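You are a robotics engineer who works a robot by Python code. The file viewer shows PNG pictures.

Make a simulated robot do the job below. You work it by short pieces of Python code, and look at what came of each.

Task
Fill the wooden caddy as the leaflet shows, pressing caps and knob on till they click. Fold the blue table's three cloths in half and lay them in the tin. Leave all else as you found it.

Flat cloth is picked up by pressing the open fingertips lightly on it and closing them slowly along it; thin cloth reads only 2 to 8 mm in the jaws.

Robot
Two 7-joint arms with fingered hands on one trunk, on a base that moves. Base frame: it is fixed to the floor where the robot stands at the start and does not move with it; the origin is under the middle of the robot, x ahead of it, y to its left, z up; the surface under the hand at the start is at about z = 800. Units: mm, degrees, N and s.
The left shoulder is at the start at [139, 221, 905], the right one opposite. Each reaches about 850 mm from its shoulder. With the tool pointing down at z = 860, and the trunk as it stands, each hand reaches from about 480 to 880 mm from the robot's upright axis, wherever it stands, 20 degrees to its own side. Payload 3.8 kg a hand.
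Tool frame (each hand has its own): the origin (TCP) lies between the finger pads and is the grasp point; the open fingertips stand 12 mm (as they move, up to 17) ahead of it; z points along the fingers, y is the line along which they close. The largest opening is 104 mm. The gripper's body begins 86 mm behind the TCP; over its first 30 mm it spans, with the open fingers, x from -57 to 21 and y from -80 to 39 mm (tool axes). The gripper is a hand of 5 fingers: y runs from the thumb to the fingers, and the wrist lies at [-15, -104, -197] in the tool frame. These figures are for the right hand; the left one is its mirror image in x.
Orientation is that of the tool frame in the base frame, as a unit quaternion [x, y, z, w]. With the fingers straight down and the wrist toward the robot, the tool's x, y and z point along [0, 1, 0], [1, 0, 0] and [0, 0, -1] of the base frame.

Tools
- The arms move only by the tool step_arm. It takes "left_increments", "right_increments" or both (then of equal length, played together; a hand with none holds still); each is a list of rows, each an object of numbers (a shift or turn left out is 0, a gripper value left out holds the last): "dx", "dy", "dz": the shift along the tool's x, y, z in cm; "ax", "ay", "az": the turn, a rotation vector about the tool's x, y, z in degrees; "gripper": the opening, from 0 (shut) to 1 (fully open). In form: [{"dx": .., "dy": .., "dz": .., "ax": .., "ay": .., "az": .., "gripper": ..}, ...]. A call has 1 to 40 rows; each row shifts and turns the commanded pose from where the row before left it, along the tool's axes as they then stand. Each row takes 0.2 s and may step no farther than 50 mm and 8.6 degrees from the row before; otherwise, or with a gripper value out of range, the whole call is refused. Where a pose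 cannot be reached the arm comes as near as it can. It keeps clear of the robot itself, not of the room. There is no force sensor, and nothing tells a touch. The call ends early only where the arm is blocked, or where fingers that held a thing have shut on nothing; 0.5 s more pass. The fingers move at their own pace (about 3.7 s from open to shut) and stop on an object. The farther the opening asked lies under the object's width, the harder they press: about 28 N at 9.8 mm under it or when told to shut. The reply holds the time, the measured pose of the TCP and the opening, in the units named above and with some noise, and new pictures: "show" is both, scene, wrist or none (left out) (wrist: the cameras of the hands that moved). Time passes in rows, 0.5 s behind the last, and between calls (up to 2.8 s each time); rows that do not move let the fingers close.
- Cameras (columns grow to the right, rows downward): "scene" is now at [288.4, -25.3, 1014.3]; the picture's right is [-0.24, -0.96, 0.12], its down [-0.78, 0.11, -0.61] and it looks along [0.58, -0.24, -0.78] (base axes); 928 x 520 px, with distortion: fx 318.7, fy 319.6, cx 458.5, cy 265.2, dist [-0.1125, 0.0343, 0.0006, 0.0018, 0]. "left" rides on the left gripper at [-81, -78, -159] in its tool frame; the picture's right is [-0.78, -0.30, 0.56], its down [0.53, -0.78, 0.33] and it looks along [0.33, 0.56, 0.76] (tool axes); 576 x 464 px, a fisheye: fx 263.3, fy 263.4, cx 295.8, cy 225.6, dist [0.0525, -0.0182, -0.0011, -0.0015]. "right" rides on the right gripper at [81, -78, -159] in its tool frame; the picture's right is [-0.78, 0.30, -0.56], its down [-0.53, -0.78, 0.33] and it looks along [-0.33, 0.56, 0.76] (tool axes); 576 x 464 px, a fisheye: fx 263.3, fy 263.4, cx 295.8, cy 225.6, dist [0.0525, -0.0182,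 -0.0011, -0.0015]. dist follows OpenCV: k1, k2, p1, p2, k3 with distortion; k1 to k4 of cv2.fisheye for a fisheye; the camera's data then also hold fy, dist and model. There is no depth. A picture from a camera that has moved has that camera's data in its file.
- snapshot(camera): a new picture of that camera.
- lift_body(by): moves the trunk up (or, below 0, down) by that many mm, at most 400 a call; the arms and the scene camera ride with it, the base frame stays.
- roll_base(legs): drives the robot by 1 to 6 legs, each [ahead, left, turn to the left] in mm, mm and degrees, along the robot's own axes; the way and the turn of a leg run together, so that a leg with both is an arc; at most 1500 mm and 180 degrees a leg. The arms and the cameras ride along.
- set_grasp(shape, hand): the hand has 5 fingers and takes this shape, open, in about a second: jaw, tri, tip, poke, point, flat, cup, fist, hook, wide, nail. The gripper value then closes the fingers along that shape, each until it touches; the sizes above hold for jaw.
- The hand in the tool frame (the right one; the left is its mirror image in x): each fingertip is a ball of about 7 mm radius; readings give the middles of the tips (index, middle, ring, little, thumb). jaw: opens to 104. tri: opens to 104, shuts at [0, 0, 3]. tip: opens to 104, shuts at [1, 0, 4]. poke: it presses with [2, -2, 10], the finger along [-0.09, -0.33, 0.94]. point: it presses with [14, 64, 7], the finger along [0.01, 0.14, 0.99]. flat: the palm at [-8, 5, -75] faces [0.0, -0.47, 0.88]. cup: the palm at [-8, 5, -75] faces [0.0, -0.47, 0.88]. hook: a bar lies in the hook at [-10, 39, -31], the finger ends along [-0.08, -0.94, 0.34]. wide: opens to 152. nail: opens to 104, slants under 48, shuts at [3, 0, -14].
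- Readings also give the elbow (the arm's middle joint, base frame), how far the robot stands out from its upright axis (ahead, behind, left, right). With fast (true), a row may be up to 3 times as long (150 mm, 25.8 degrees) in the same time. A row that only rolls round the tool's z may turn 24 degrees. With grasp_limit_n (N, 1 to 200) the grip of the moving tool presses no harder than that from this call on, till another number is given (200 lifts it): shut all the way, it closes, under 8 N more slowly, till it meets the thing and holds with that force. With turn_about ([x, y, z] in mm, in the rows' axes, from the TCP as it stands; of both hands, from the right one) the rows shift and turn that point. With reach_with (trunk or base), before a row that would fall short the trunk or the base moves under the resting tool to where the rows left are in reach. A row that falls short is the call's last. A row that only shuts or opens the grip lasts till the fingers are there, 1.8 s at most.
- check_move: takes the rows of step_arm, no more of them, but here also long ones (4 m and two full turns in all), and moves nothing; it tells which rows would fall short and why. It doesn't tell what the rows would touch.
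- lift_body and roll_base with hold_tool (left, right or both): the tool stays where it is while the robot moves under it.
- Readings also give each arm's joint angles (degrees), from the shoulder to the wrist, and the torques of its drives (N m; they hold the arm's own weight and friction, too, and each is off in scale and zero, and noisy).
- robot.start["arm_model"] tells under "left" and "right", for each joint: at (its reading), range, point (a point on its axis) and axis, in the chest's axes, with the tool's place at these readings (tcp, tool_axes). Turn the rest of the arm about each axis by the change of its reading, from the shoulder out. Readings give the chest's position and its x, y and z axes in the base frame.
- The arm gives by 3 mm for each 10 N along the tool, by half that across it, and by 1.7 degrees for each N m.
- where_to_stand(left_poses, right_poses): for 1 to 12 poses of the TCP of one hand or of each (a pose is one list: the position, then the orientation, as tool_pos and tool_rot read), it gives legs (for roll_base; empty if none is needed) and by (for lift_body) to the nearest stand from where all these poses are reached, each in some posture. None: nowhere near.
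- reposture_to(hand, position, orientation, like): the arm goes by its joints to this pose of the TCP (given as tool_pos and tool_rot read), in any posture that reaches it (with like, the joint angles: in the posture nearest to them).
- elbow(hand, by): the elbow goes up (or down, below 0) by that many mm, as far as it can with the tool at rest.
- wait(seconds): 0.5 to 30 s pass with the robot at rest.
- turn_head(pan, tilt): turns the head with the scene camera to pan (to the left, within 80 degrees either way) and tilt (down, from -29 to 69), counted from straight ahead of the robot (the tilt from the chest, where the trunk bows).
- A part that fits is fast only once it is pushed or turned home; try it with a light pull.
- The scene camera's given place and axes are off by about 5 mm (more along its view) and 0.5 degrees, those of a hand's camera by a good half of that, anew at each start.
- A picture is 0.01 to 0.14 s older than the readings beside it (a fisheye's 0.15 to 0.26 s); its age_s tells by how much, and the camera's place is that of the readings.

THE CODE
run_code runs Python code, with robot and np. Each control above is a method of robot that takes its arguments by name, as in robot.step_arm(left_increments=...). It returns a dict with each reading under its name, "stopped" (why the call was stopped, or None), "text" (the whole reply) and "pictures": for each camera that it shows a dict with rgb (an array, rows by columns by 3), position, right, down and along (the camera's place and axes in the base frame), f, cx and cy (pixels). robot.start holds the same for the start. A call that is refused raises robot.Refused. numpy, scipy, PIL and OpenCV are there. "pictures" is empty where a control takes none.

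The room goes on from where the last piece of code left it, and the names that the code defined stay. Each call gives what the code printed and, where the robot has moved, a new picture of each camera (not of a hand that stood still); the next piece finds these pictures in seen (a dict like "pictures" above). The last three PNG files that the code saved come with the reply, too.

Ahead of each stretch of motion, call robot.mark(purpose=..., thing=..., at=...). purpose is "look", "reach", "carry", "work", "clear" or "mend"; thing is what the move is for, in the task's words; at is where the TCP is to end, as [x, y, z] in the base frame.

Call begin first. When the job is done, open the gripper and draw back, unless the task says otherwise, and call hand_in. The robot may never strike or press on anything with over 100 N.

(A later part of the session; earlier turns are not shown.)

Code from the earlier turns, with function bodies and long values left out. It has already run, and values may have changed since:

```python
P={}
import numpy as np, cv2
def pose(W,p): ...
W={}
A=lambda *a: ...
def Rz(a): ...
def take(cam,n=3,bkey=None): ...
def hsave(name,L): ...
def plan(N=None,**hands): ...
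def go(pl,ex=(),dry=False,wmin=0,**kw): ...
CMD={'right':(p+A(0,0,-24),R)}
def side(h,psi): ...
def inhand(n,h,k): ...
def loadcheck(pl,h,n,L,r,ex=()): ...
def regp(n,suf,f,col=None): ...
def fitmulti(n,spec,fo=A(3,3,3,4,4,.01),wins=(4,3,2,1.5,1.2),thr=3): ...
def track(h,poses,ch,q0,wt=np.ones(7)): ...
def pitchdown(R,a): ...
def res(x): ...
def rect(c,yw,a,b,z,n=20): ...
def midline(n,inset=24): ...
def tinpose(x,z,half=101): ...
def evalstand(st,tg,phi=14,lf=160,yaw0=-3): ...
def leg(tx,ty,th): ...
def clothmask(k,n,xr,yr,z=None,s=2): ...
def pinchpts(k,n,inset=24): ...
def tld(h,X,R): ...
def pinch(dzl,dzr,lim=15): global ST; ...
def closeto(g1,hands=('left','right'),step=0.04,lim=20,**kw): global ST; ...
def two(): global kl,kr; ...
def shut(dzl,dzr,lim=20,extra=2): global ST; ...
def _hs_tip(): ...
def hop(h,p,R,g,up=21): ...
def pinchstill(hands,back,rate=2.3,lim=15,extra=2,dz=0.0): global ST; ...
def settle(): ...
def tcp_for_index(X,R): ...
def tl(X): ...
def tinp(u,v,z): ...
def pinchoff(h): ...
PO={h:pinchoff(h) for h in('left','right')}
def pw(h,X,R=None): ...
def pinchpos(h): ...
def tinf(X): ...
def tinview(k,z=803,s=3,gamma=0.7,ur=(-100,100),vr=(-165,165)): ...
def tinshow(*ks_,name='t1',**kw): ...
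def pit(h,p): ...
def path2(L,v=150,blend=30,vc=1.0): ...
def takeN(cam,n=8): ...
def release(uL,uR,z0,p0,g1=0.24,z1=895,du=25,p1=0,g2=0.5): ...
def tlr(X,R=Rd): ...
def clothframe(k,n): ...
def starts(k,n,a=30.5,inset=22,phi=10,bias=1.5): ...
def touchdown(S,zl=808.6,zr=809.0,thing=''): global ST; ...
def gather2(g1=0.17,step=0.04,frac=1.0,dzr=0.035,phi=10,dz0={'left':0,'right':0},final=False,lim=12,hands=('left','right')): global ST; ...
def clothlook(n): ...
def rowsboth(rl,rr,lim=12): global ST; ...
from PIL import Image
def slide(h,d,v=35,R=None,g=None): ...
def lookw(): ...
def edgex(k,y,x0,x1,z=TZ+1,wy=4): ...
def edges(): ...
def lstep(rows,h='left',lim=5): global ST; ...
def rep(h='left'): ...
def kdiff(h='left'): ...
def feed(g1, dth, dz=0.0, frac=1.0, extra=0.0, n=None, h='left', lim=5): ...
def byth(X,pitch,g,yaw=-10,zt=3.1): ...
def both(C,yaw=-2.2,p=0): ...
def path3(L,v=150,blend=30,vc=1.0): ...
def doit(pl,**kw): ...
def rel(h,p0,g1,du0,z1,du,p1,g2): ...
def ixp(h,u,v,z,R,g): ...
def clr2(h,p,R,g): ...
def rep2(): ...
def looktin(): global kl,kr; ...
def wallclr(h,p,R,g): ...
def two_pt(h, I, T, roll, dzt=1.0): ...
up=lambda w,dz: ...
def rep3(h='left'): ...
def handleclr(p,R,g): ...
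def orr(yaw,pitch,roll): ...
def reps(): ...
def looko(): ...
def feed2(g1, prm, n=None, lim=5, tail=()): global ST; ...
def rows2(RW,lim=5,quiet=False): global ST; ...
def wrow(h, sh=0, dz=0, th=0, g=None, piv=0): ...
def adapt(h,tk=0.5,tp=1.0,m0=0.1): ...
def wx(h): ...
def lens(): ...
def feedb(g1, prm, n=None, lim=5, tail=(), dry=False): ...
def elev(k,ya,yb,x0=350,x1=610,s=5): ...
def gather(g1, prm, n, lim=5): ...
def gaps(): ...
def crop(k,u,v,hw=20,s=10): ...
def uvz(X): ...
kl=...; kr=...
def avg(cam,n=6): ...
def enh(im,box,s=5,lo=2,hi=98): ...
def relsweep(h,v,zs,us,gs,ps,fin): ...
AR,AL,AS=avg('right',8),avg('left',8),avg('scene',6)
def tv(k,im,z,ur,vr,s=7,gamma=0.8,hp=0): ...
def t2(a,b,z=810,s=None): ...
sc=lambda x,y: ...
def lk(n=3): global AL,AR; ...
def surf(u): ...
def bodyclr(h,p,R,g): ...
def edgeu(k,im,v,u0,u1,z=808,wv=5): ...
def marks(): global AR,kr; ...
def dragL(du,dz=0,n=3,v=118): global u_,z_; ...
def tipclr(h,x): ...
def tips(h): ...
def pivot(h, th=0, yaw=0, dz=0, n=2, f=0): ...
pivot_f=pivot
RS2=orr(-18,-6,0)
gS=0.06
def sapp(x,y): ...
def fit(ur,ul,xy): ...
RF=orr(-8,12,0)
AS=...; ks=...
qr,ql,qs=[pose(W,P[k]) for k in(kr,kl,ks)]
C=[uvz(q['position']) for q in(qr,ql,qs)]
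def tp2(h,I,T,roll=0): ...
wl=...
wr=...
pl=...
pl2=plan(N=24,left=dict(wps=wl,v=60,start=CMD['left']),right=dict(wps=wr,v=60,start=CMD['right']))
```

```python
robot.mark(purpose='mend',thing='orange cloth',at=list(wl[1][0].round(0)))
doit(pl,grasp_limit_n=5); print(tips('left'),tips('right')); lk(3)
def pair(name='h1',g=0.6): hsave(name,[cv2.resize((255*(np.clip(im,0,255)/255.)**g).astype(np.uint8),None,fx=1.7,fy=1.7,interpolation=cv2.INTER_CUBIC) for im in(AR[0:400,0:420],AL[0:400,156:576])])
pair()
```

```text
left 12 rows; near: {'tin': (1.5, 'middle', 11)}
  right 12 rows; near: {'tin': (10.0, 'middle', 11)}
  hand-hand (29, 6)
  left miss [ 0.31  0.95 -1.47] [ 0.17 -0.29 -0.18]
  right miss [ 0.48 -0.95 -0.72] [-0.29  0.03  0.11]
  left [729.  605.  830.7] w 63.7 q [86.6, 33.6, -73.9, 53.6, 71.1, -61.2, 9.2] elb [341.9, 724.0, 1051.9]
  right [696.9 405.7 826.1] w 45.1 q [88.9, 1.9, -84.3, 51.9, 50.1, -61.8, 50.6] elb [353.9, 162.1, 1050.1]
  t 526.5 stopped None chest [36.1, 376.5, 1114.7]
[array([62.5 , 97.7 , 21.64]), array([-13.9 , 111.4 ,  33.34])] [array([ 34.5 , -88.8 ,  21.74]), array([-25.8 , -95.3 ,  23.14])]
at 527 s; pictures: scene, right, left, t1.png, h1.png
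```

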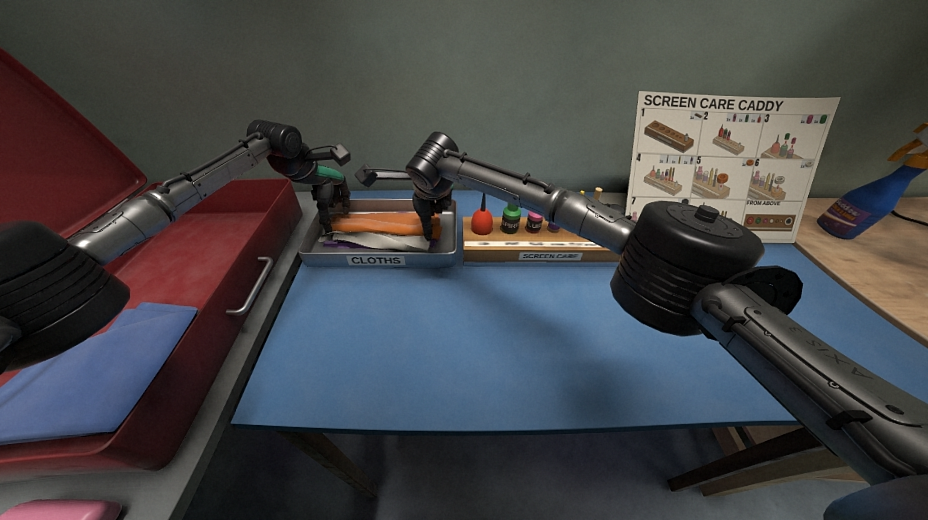

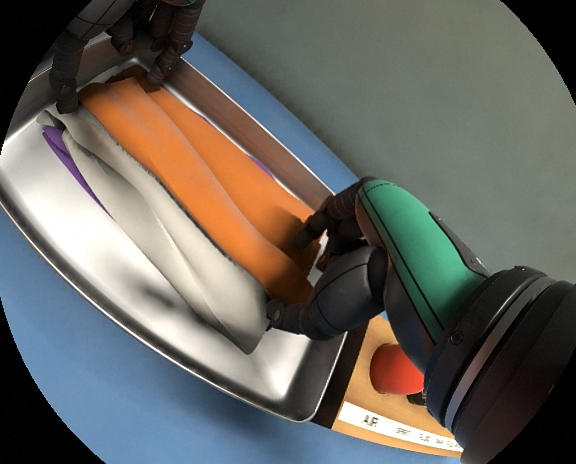

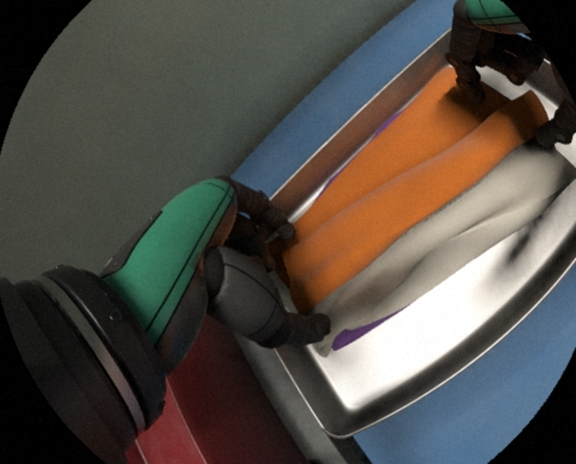

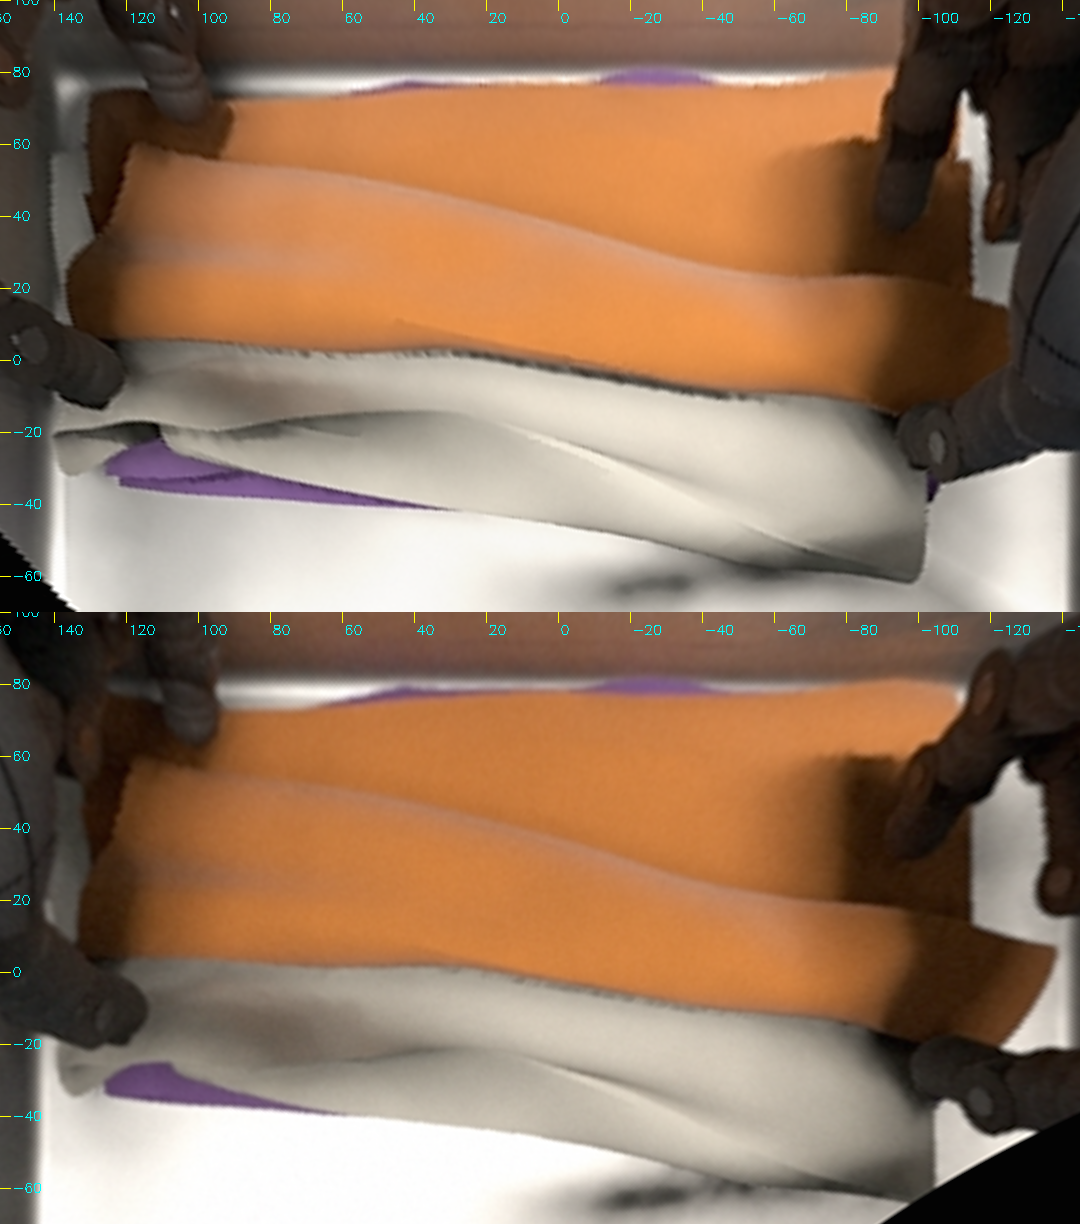

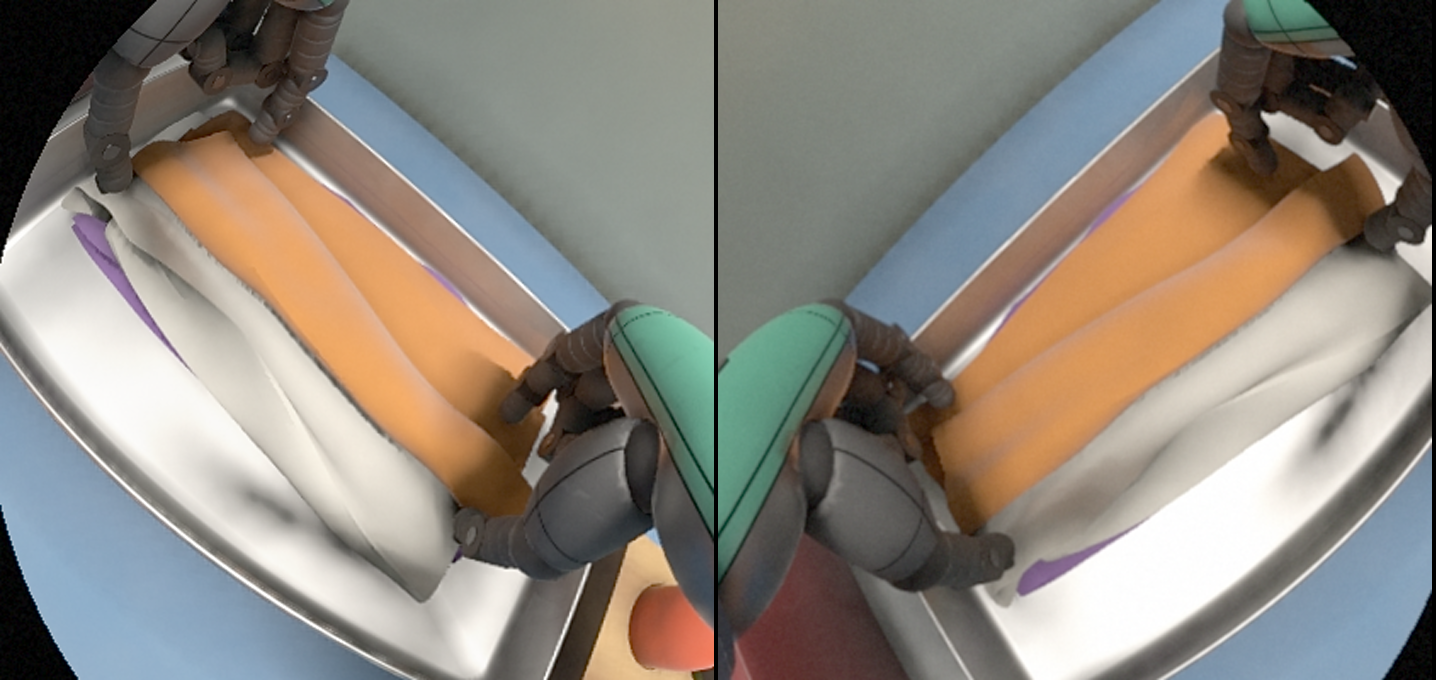

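```python
wl=[tp2('left',(58,97,19.5),(-14,110,32)),tp2('left',(42,99,20),(-14,109,31)),tp2('left',(27,101,22.5),(-14,108,31)),tp2('left',(13,102,27),(-14,107,31.5))]
wr=[tp2('right',(24,-89,22.5),(-20,-94,24)),tp2('right',(13,-90,24),(-15,-93.5,24.5))]
pl=plan(N=16,left=dict(wps=wl,v=15,blend=[2,2,2],start=CMD['left']),right=dict(wps=wr,v=15,blend=[2],start=CMD['right']))
print([round(g,3) for p,R,g in pl['left'][1]]); print([wallclr('left',p,R,g) for p,R,g in pl['left'][1][:6]])
if go(pl,ex=('table',),dry=True):
    doit(pl,grasp_limit_n=5); print(tips('left'),tips('right')); lk(3); pair()
```

```text
[0.625, 0.609, 0.582, 0.542, 0.5, 0.457, 0.415, 0.373, 0.331, 0.289, 0.248, 0.209, 0.171, 0.143, 0.126, 0.121]
[{'back': (7.5, 'index')}, {'back': (8.6, 'index')}, {'back': (10.6, 'index')}, {'back': (13.9, 'index')}, {'back': (17.8, 'index')}, {}]
  left 16 rows; near: {'tin': (1.3, 'middle', 0)}
  right 16 rows; near: {'tin': (10.0, 'middle', 0)}
  hand-hand (28, 15)
  left 16 rows; near: {'tin': (1.3, 'middle', 0)}
  right 16 rows; near: {'tin': (10.0, 'middle', 0)}
  hand-hand (28, 15)
  left miss [ 0.62  0.73 -1.69] [0.05 0.27 0.08]
  right miss [ 0.62 -0.42 -0.39] [-0.21  0.03  0.02]
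  left [704.5 607.3 831.3] w 13.3 q [85.9, 40.8, -76.0, 65.8, 70.6, -60.4, 15.3] elb [323.9, 756.0, 1052.0]
  right [692.2 406.1 827.6] w 12.6 q [89.7, 4.5, -86.8, 57.0, 49.3, -61.0, 54.3] elb [355.1, 149.0, 1052.1]
  t 530.2 stopped None chest [36.5, 376.4, 1114.1]
[array([ 11.1 , 102.7 ,  26.94]), array([-11.5 , 106.7 ,  30.74])] [array([  8.5 , -89.9 ,  25.54]), array([ -9.5 , -92.4 ,  26.54])]
at 531 s; pictures: scene, right, left, t1.png, h1.png
```

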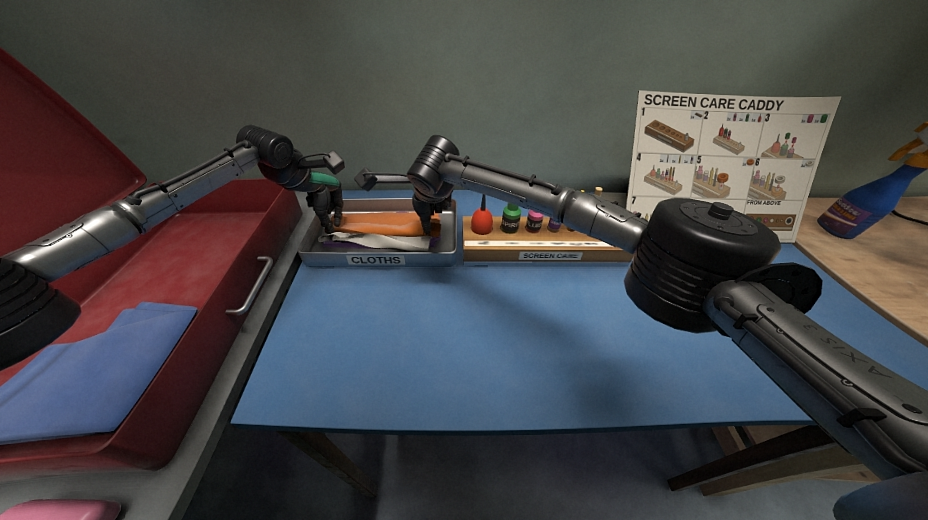

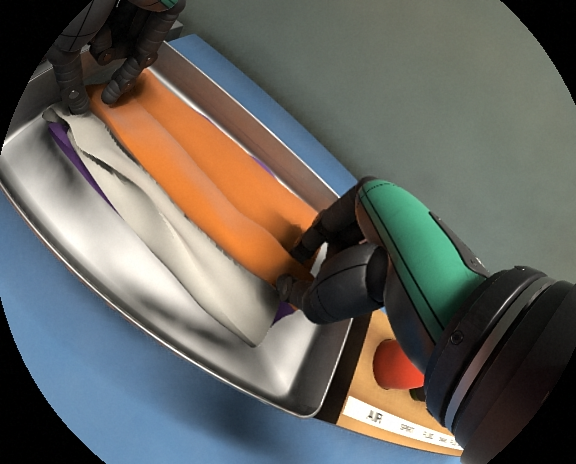

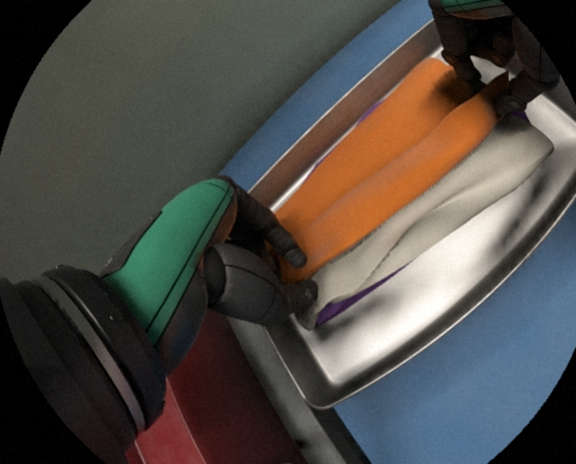

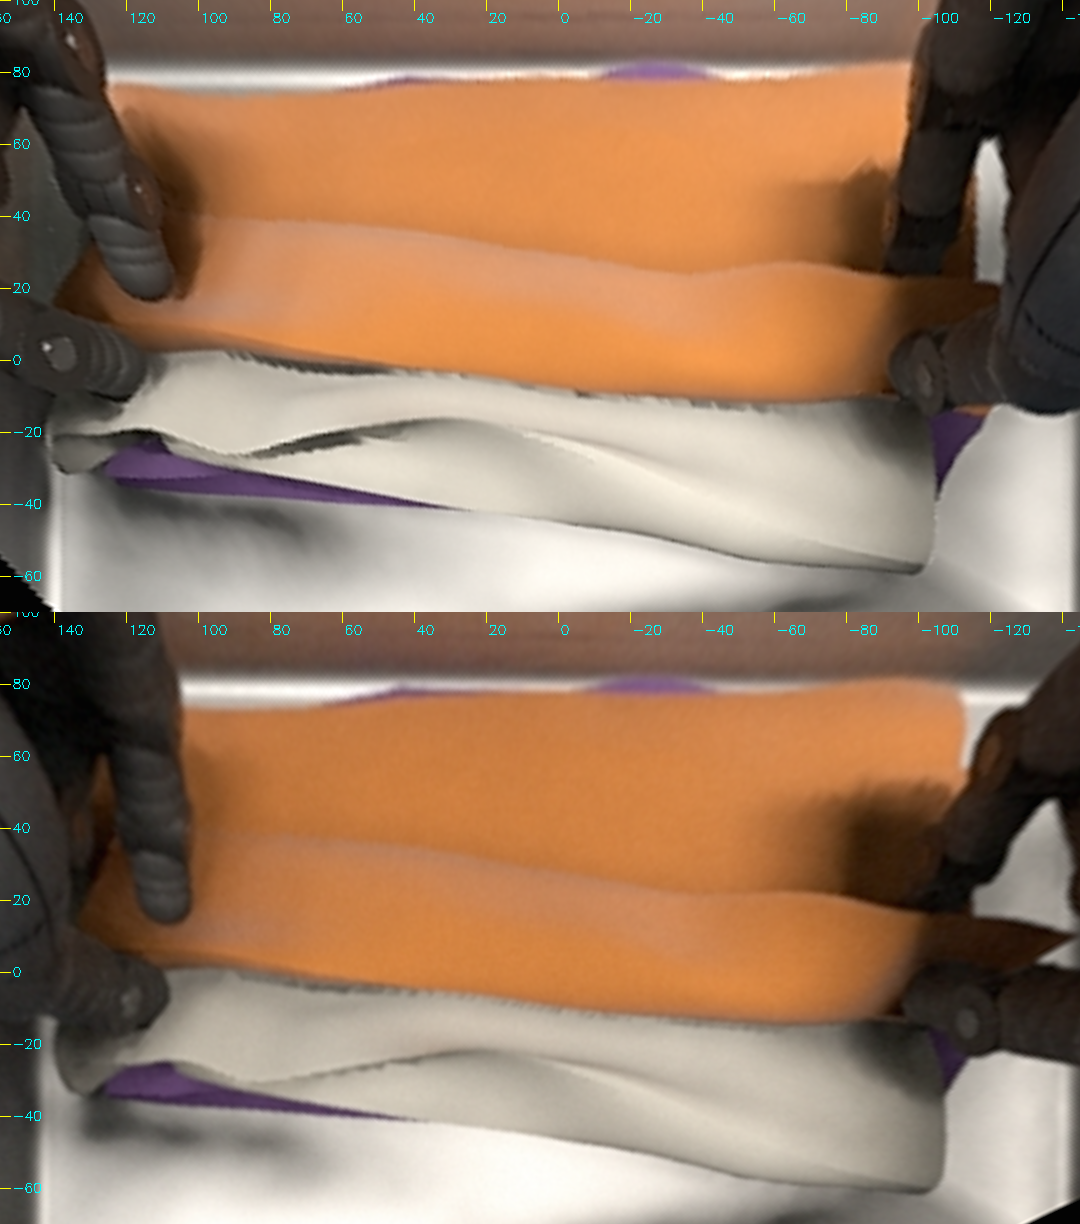

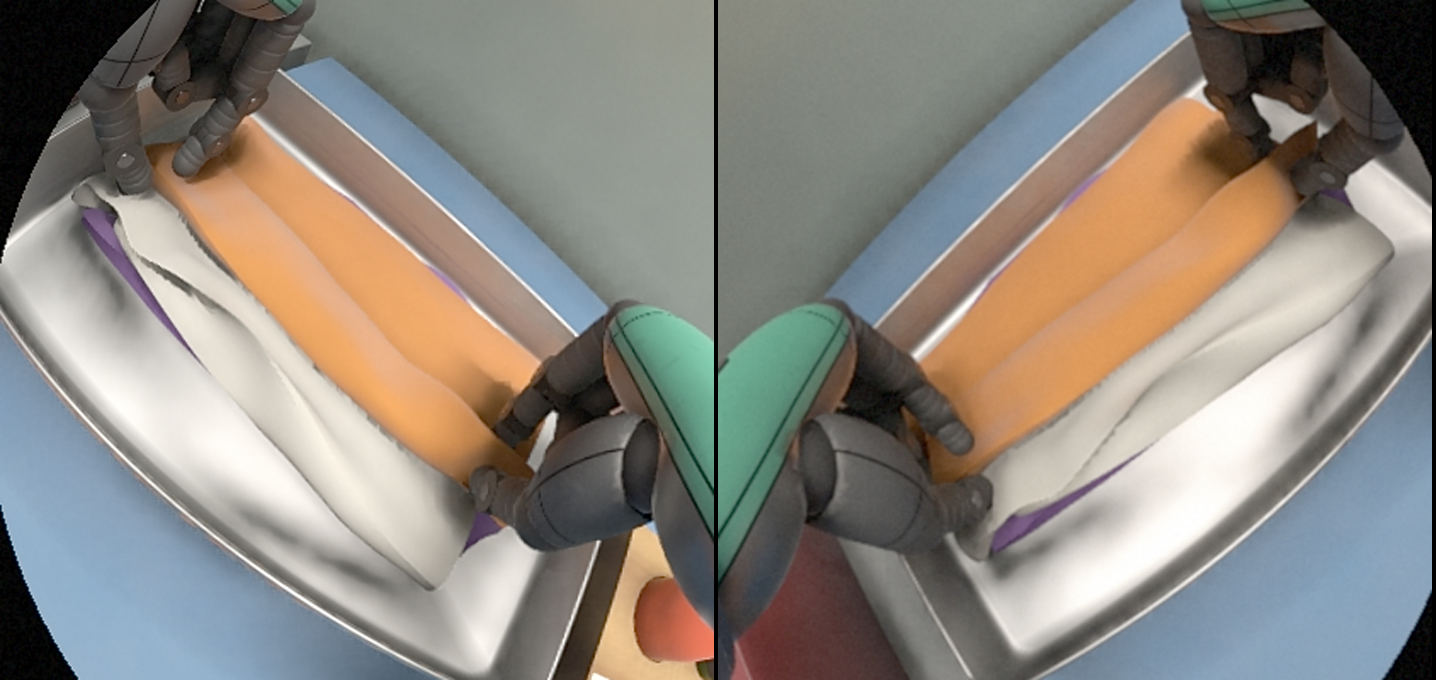

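```python
AR,AL,AS=avg('right',8),avg('left',8),avg('scene',6)
def zc(im,x0,y0,x1,y1,s,g=0.5): return cv2.resize((255*(np.clip(im[y0:y1,x0:x1],0,255)/255.)**g).astype(np.uint8),None,fx=s,fy=s,interpolation=cv2.INTER_CUBIC)
hsave('z1',[zc(AR,35,50,175,180,6),zc(AL,250,210,370,340,6)])
hsave('z2',[zc(AS,300,195,380,260,10)])
```

```text
at 531 s; pictures: z1.png, z2.png
```

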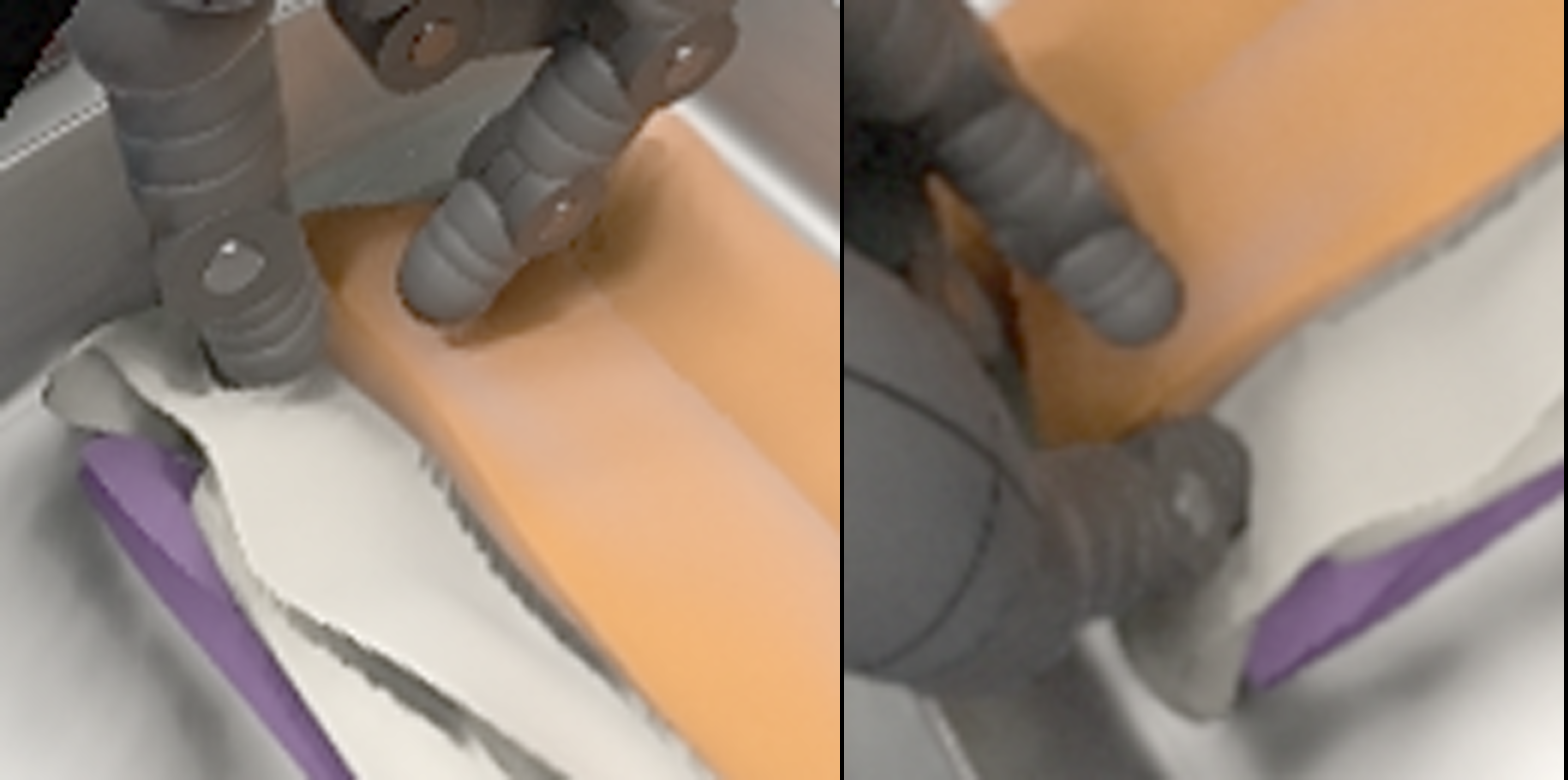

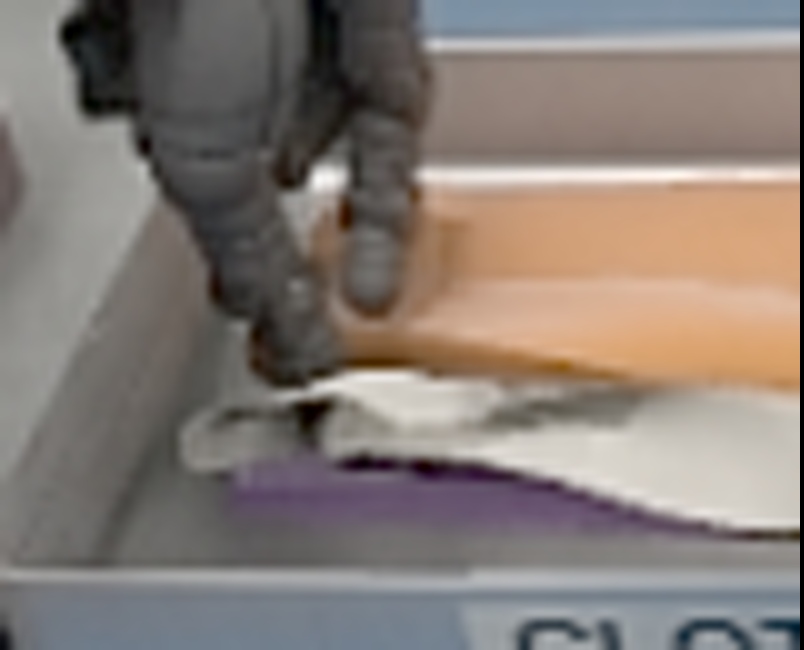

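```python
pL,RL=CMD['left']; pR,RR=CMD['right']
x=pivot_f('left',-3,0,3.0,f=4)
pl=plan(N=3,left=dict(wps=[(x[0]+A(-2,0,0),x[1],0.06)],v=10,start=CMD['left']),right=dict(wps=[(pR+A(0,0,-1),RR,0.06)],v=10,start=CMD['right']))
doit(pl,grasp_limit_n=5); print(tips('left'),tips('right'))
rows2({'left':[{'gripper':0.0},{'gripper':0.0}],'right':[{'gripper':0.0},{'gripper':0.0}]},lim=12,quiet=True); print(tips('left'),tips('right')); gaps()
lk(4); AS=avg('scene',3)
hsave('z1',[zc(AR,35,50,175,180,6),zc(AL,250,210,370,340,6)]); pair()
```

```text
left 3 rows; near: {'tin': (11.3, 'middle', 2)}
  right 3 rows; near: {'tin': (10.9, 'middle', 2)}
  hand-hand (28, 0)
  left miss [ 0.11  1.04 -1.23] [0.02 0.06 0.14]
  right miss [ 0.32 -0.52 -0.39] [-0.37  0.03  0.02]
  left [702.  607.6 828.1] w 7.0 q [86.4, 38.9, -76.1, 62.7, 71.9, -63.0, 13.6] elb [329.0, 747.9, 1053.1]
  right [691.9 406.  826.6] w 7.0 q [89.6, 4.5, -86.8, 57.1, 49.1, -61.0, 54.4] elb [355.1, 149.0, 1052.1]
  t 531.7 stopped None chest [36.3, 376.5, 1114.1]
[array([  5.5 , 102.4 ,  23.44]), array([ -8.1 , 105.5 ,  26.34])] [array([  5.  , -90.1 ,  23.24]), array([ -9.3 , -93.3 ,  23.64])]
[array([  2.5 , 101.8 ,  24.64]), array([ -5.2 , 105.6 ,  28.14])] [array([  4.2 , -85.7 ,  23.44]), array([ -7.  , -91.  ,  25.04])]
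left gap 9.2 w 5.6 [-2.7  5.2  2.3] [-0.4 -3.5  0.4]
right gap 12.4 w 4.2 [6.1 5.  3.1] [ 2.3 -6.7  1.3]
at 534 s; pictures: scene, right, left, t1.png, z1.png, h1.png
```

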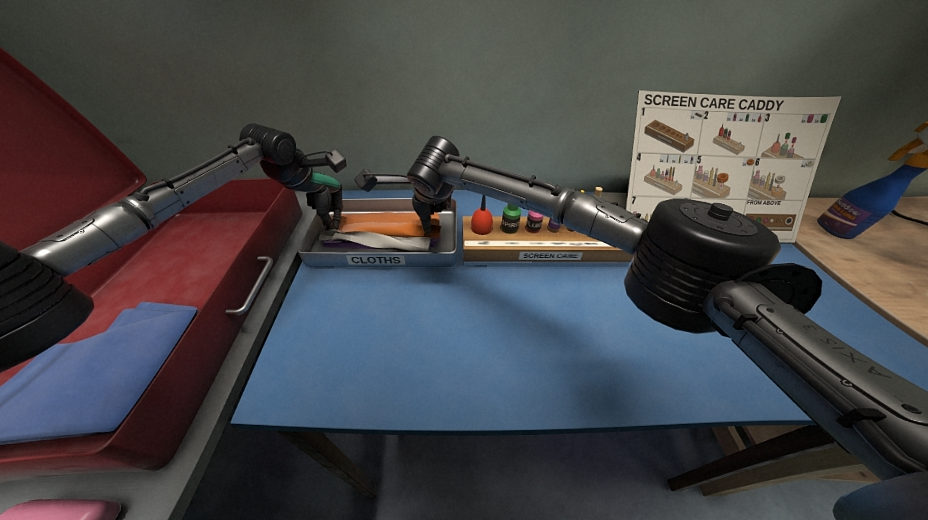

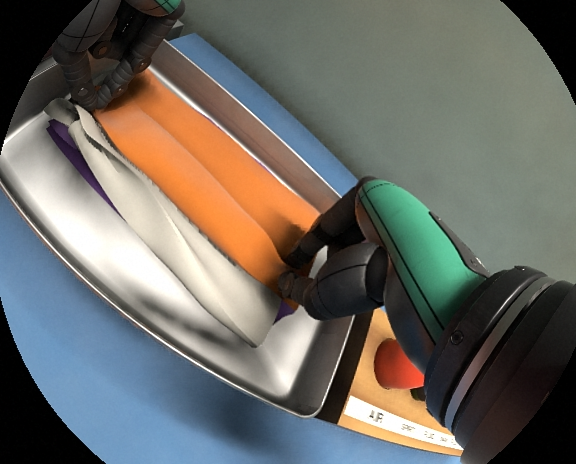

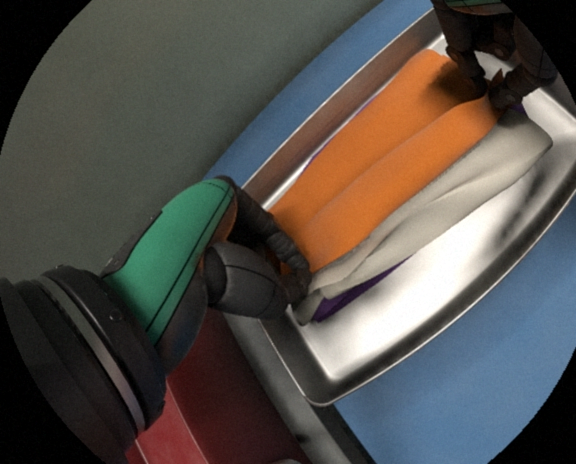

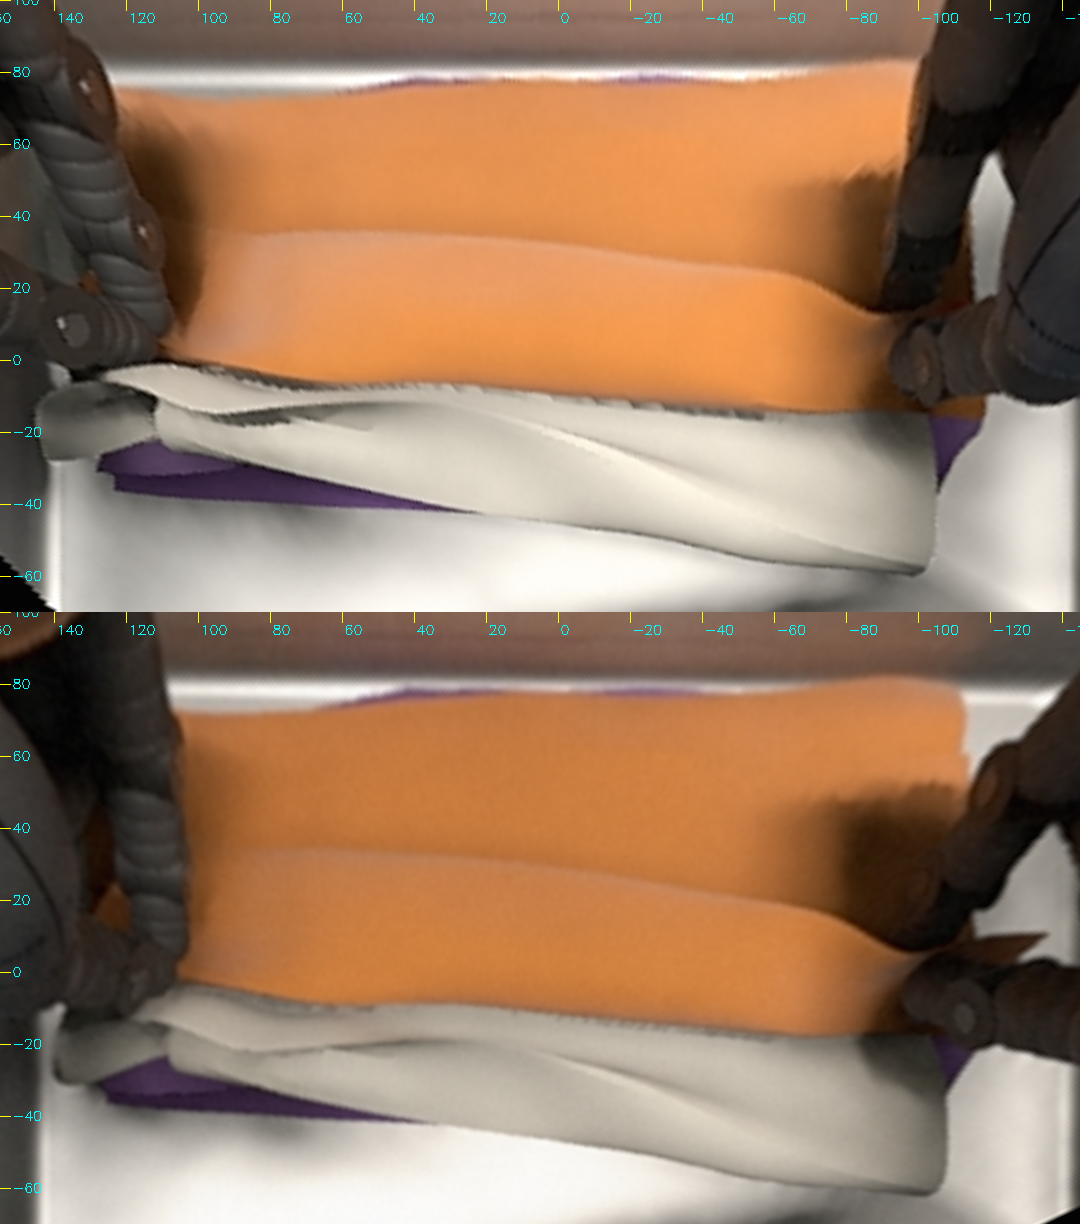

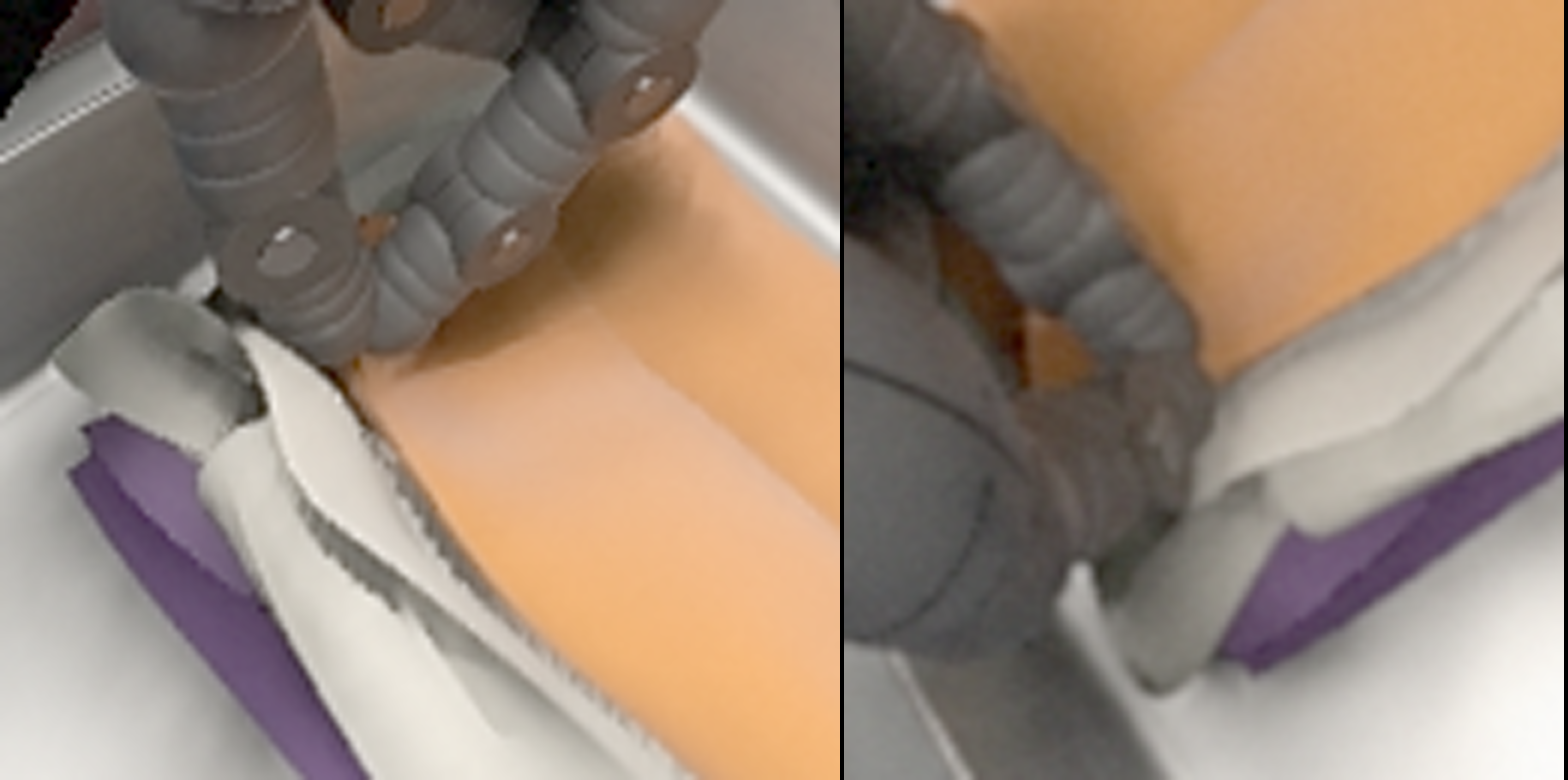

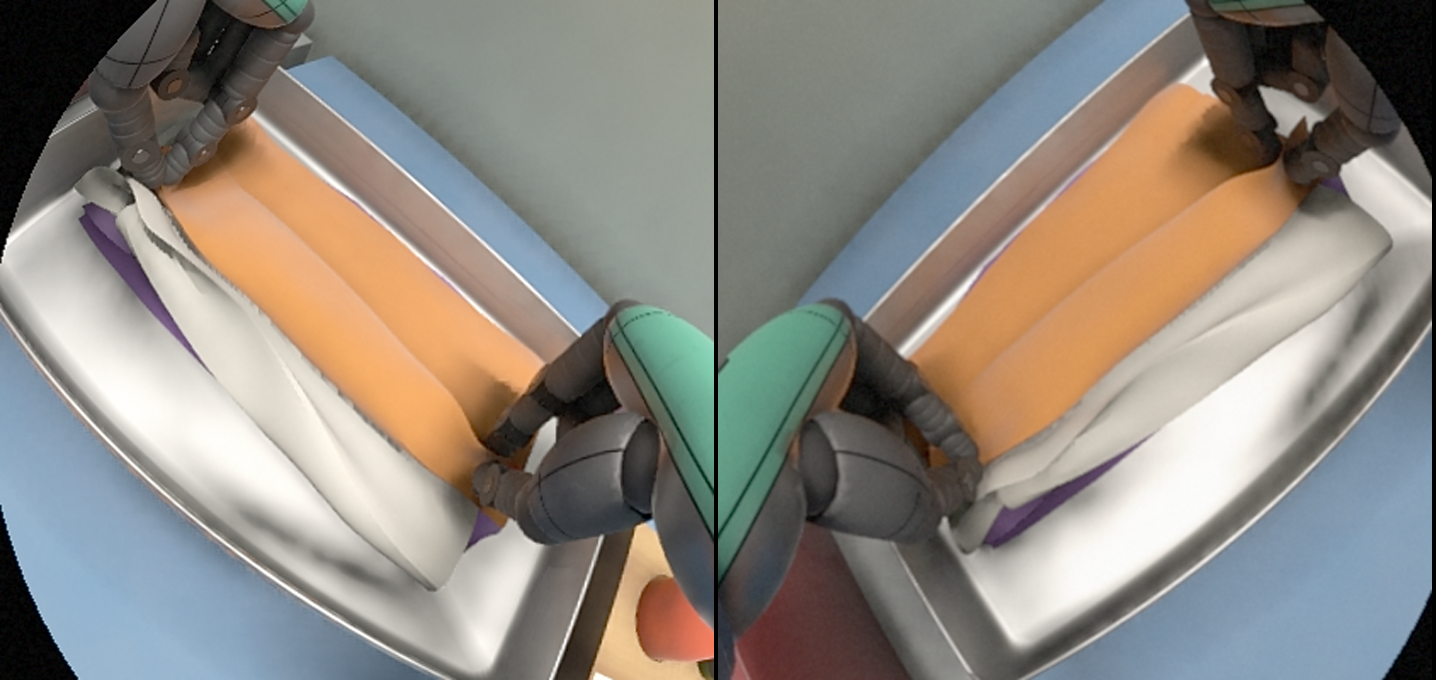

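```python
for h in('left','right'): PO[h]=pinchoff(h)
print(uvz(pinchpos('right')))
pR,RR=CMD['right']
wl=[tp2('left',(5,102,25),(-27,108,28.5)),tp2('left',(8,102,42),(-29,108,44)),tp2('left',(26,92,62),(-18,101,64))]
wr=[(pR+A(2,1,12),RR,0.0),(pR+Rz(-2.2)@A(18,10,68),RR,0.0)]
pl=plan(left=dict(wps=wl,v=[14,40,60],blend=[1,5],start=CMD['left']),right=dict(wps=wr,v=[12,55],blend=[3],start=CMD['right']))
print([round(g,2) for p,R,g in pl['left'][1]])
if go(pl,ex=('table',),dry=True):
    robot.mark(purpose='mend',thing='orange cloth',at=list(wr[-1][0].round(0)))
    doit(pl,grasp_limit_n=12); gaps(); lk(4); pair(); AS=avg('scene',3); hsave('z2',[zc(AS,290,170,470,280,6,0.65)])
```

```text
[ -1.4 -88.3 823.5]
[0.01, 0.02, 0.05, 0.09, 0.13, 0.17, 0.19, 0.21, 0.23, 0.25, 0.27, 0.28, 0.29]
  left 13 rows; near: {'tin': (11.9, 'middle', 0)}
  right 13 rows; near: {'tin': (11.3, 'middle', 0)}
  hand-hand (15, 12)
  left 13 rows; near: {'tin': (11.9, 'middle', 0)}
  right 13 rows; near: {'tin': (11.3, 'middle', 0)}
  hand-hand (15, 12)
  left miss [ 0.35  0.59 -2.09] [-0.04  0.28  0.11]
  right miss [ 1.05 -0.92 -1.19] [-0.29  0.11  0.02]
  left [707.9 599.1 864.7] w 31.1 q [86.1, 44.4, -73.8, 72.9, 68.0, -58.3, 18.0] elb [314.0, 770.9, 1057.1]
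  right [711.  414.9 893.8] w 2.4 q [95.0, -0.1, -81.9, 49.5, 53.2, -65.0, 47.3] elb [359.0, 172.1, 1081.0]
  t 536.6 stopped None chest [36.5, 376.4, 1114.1]
left gap 44.3 w 31.1 [ 0.6 21.9  3.8] [  0.  -22.4   2.4]
right gap 14.9 w 2.4 [1.  6.7 3.9] [-1.2 -7.9  2.1]
at 537 s; pictures: scene, right, left, t1.png, h1.png, z2.png
```

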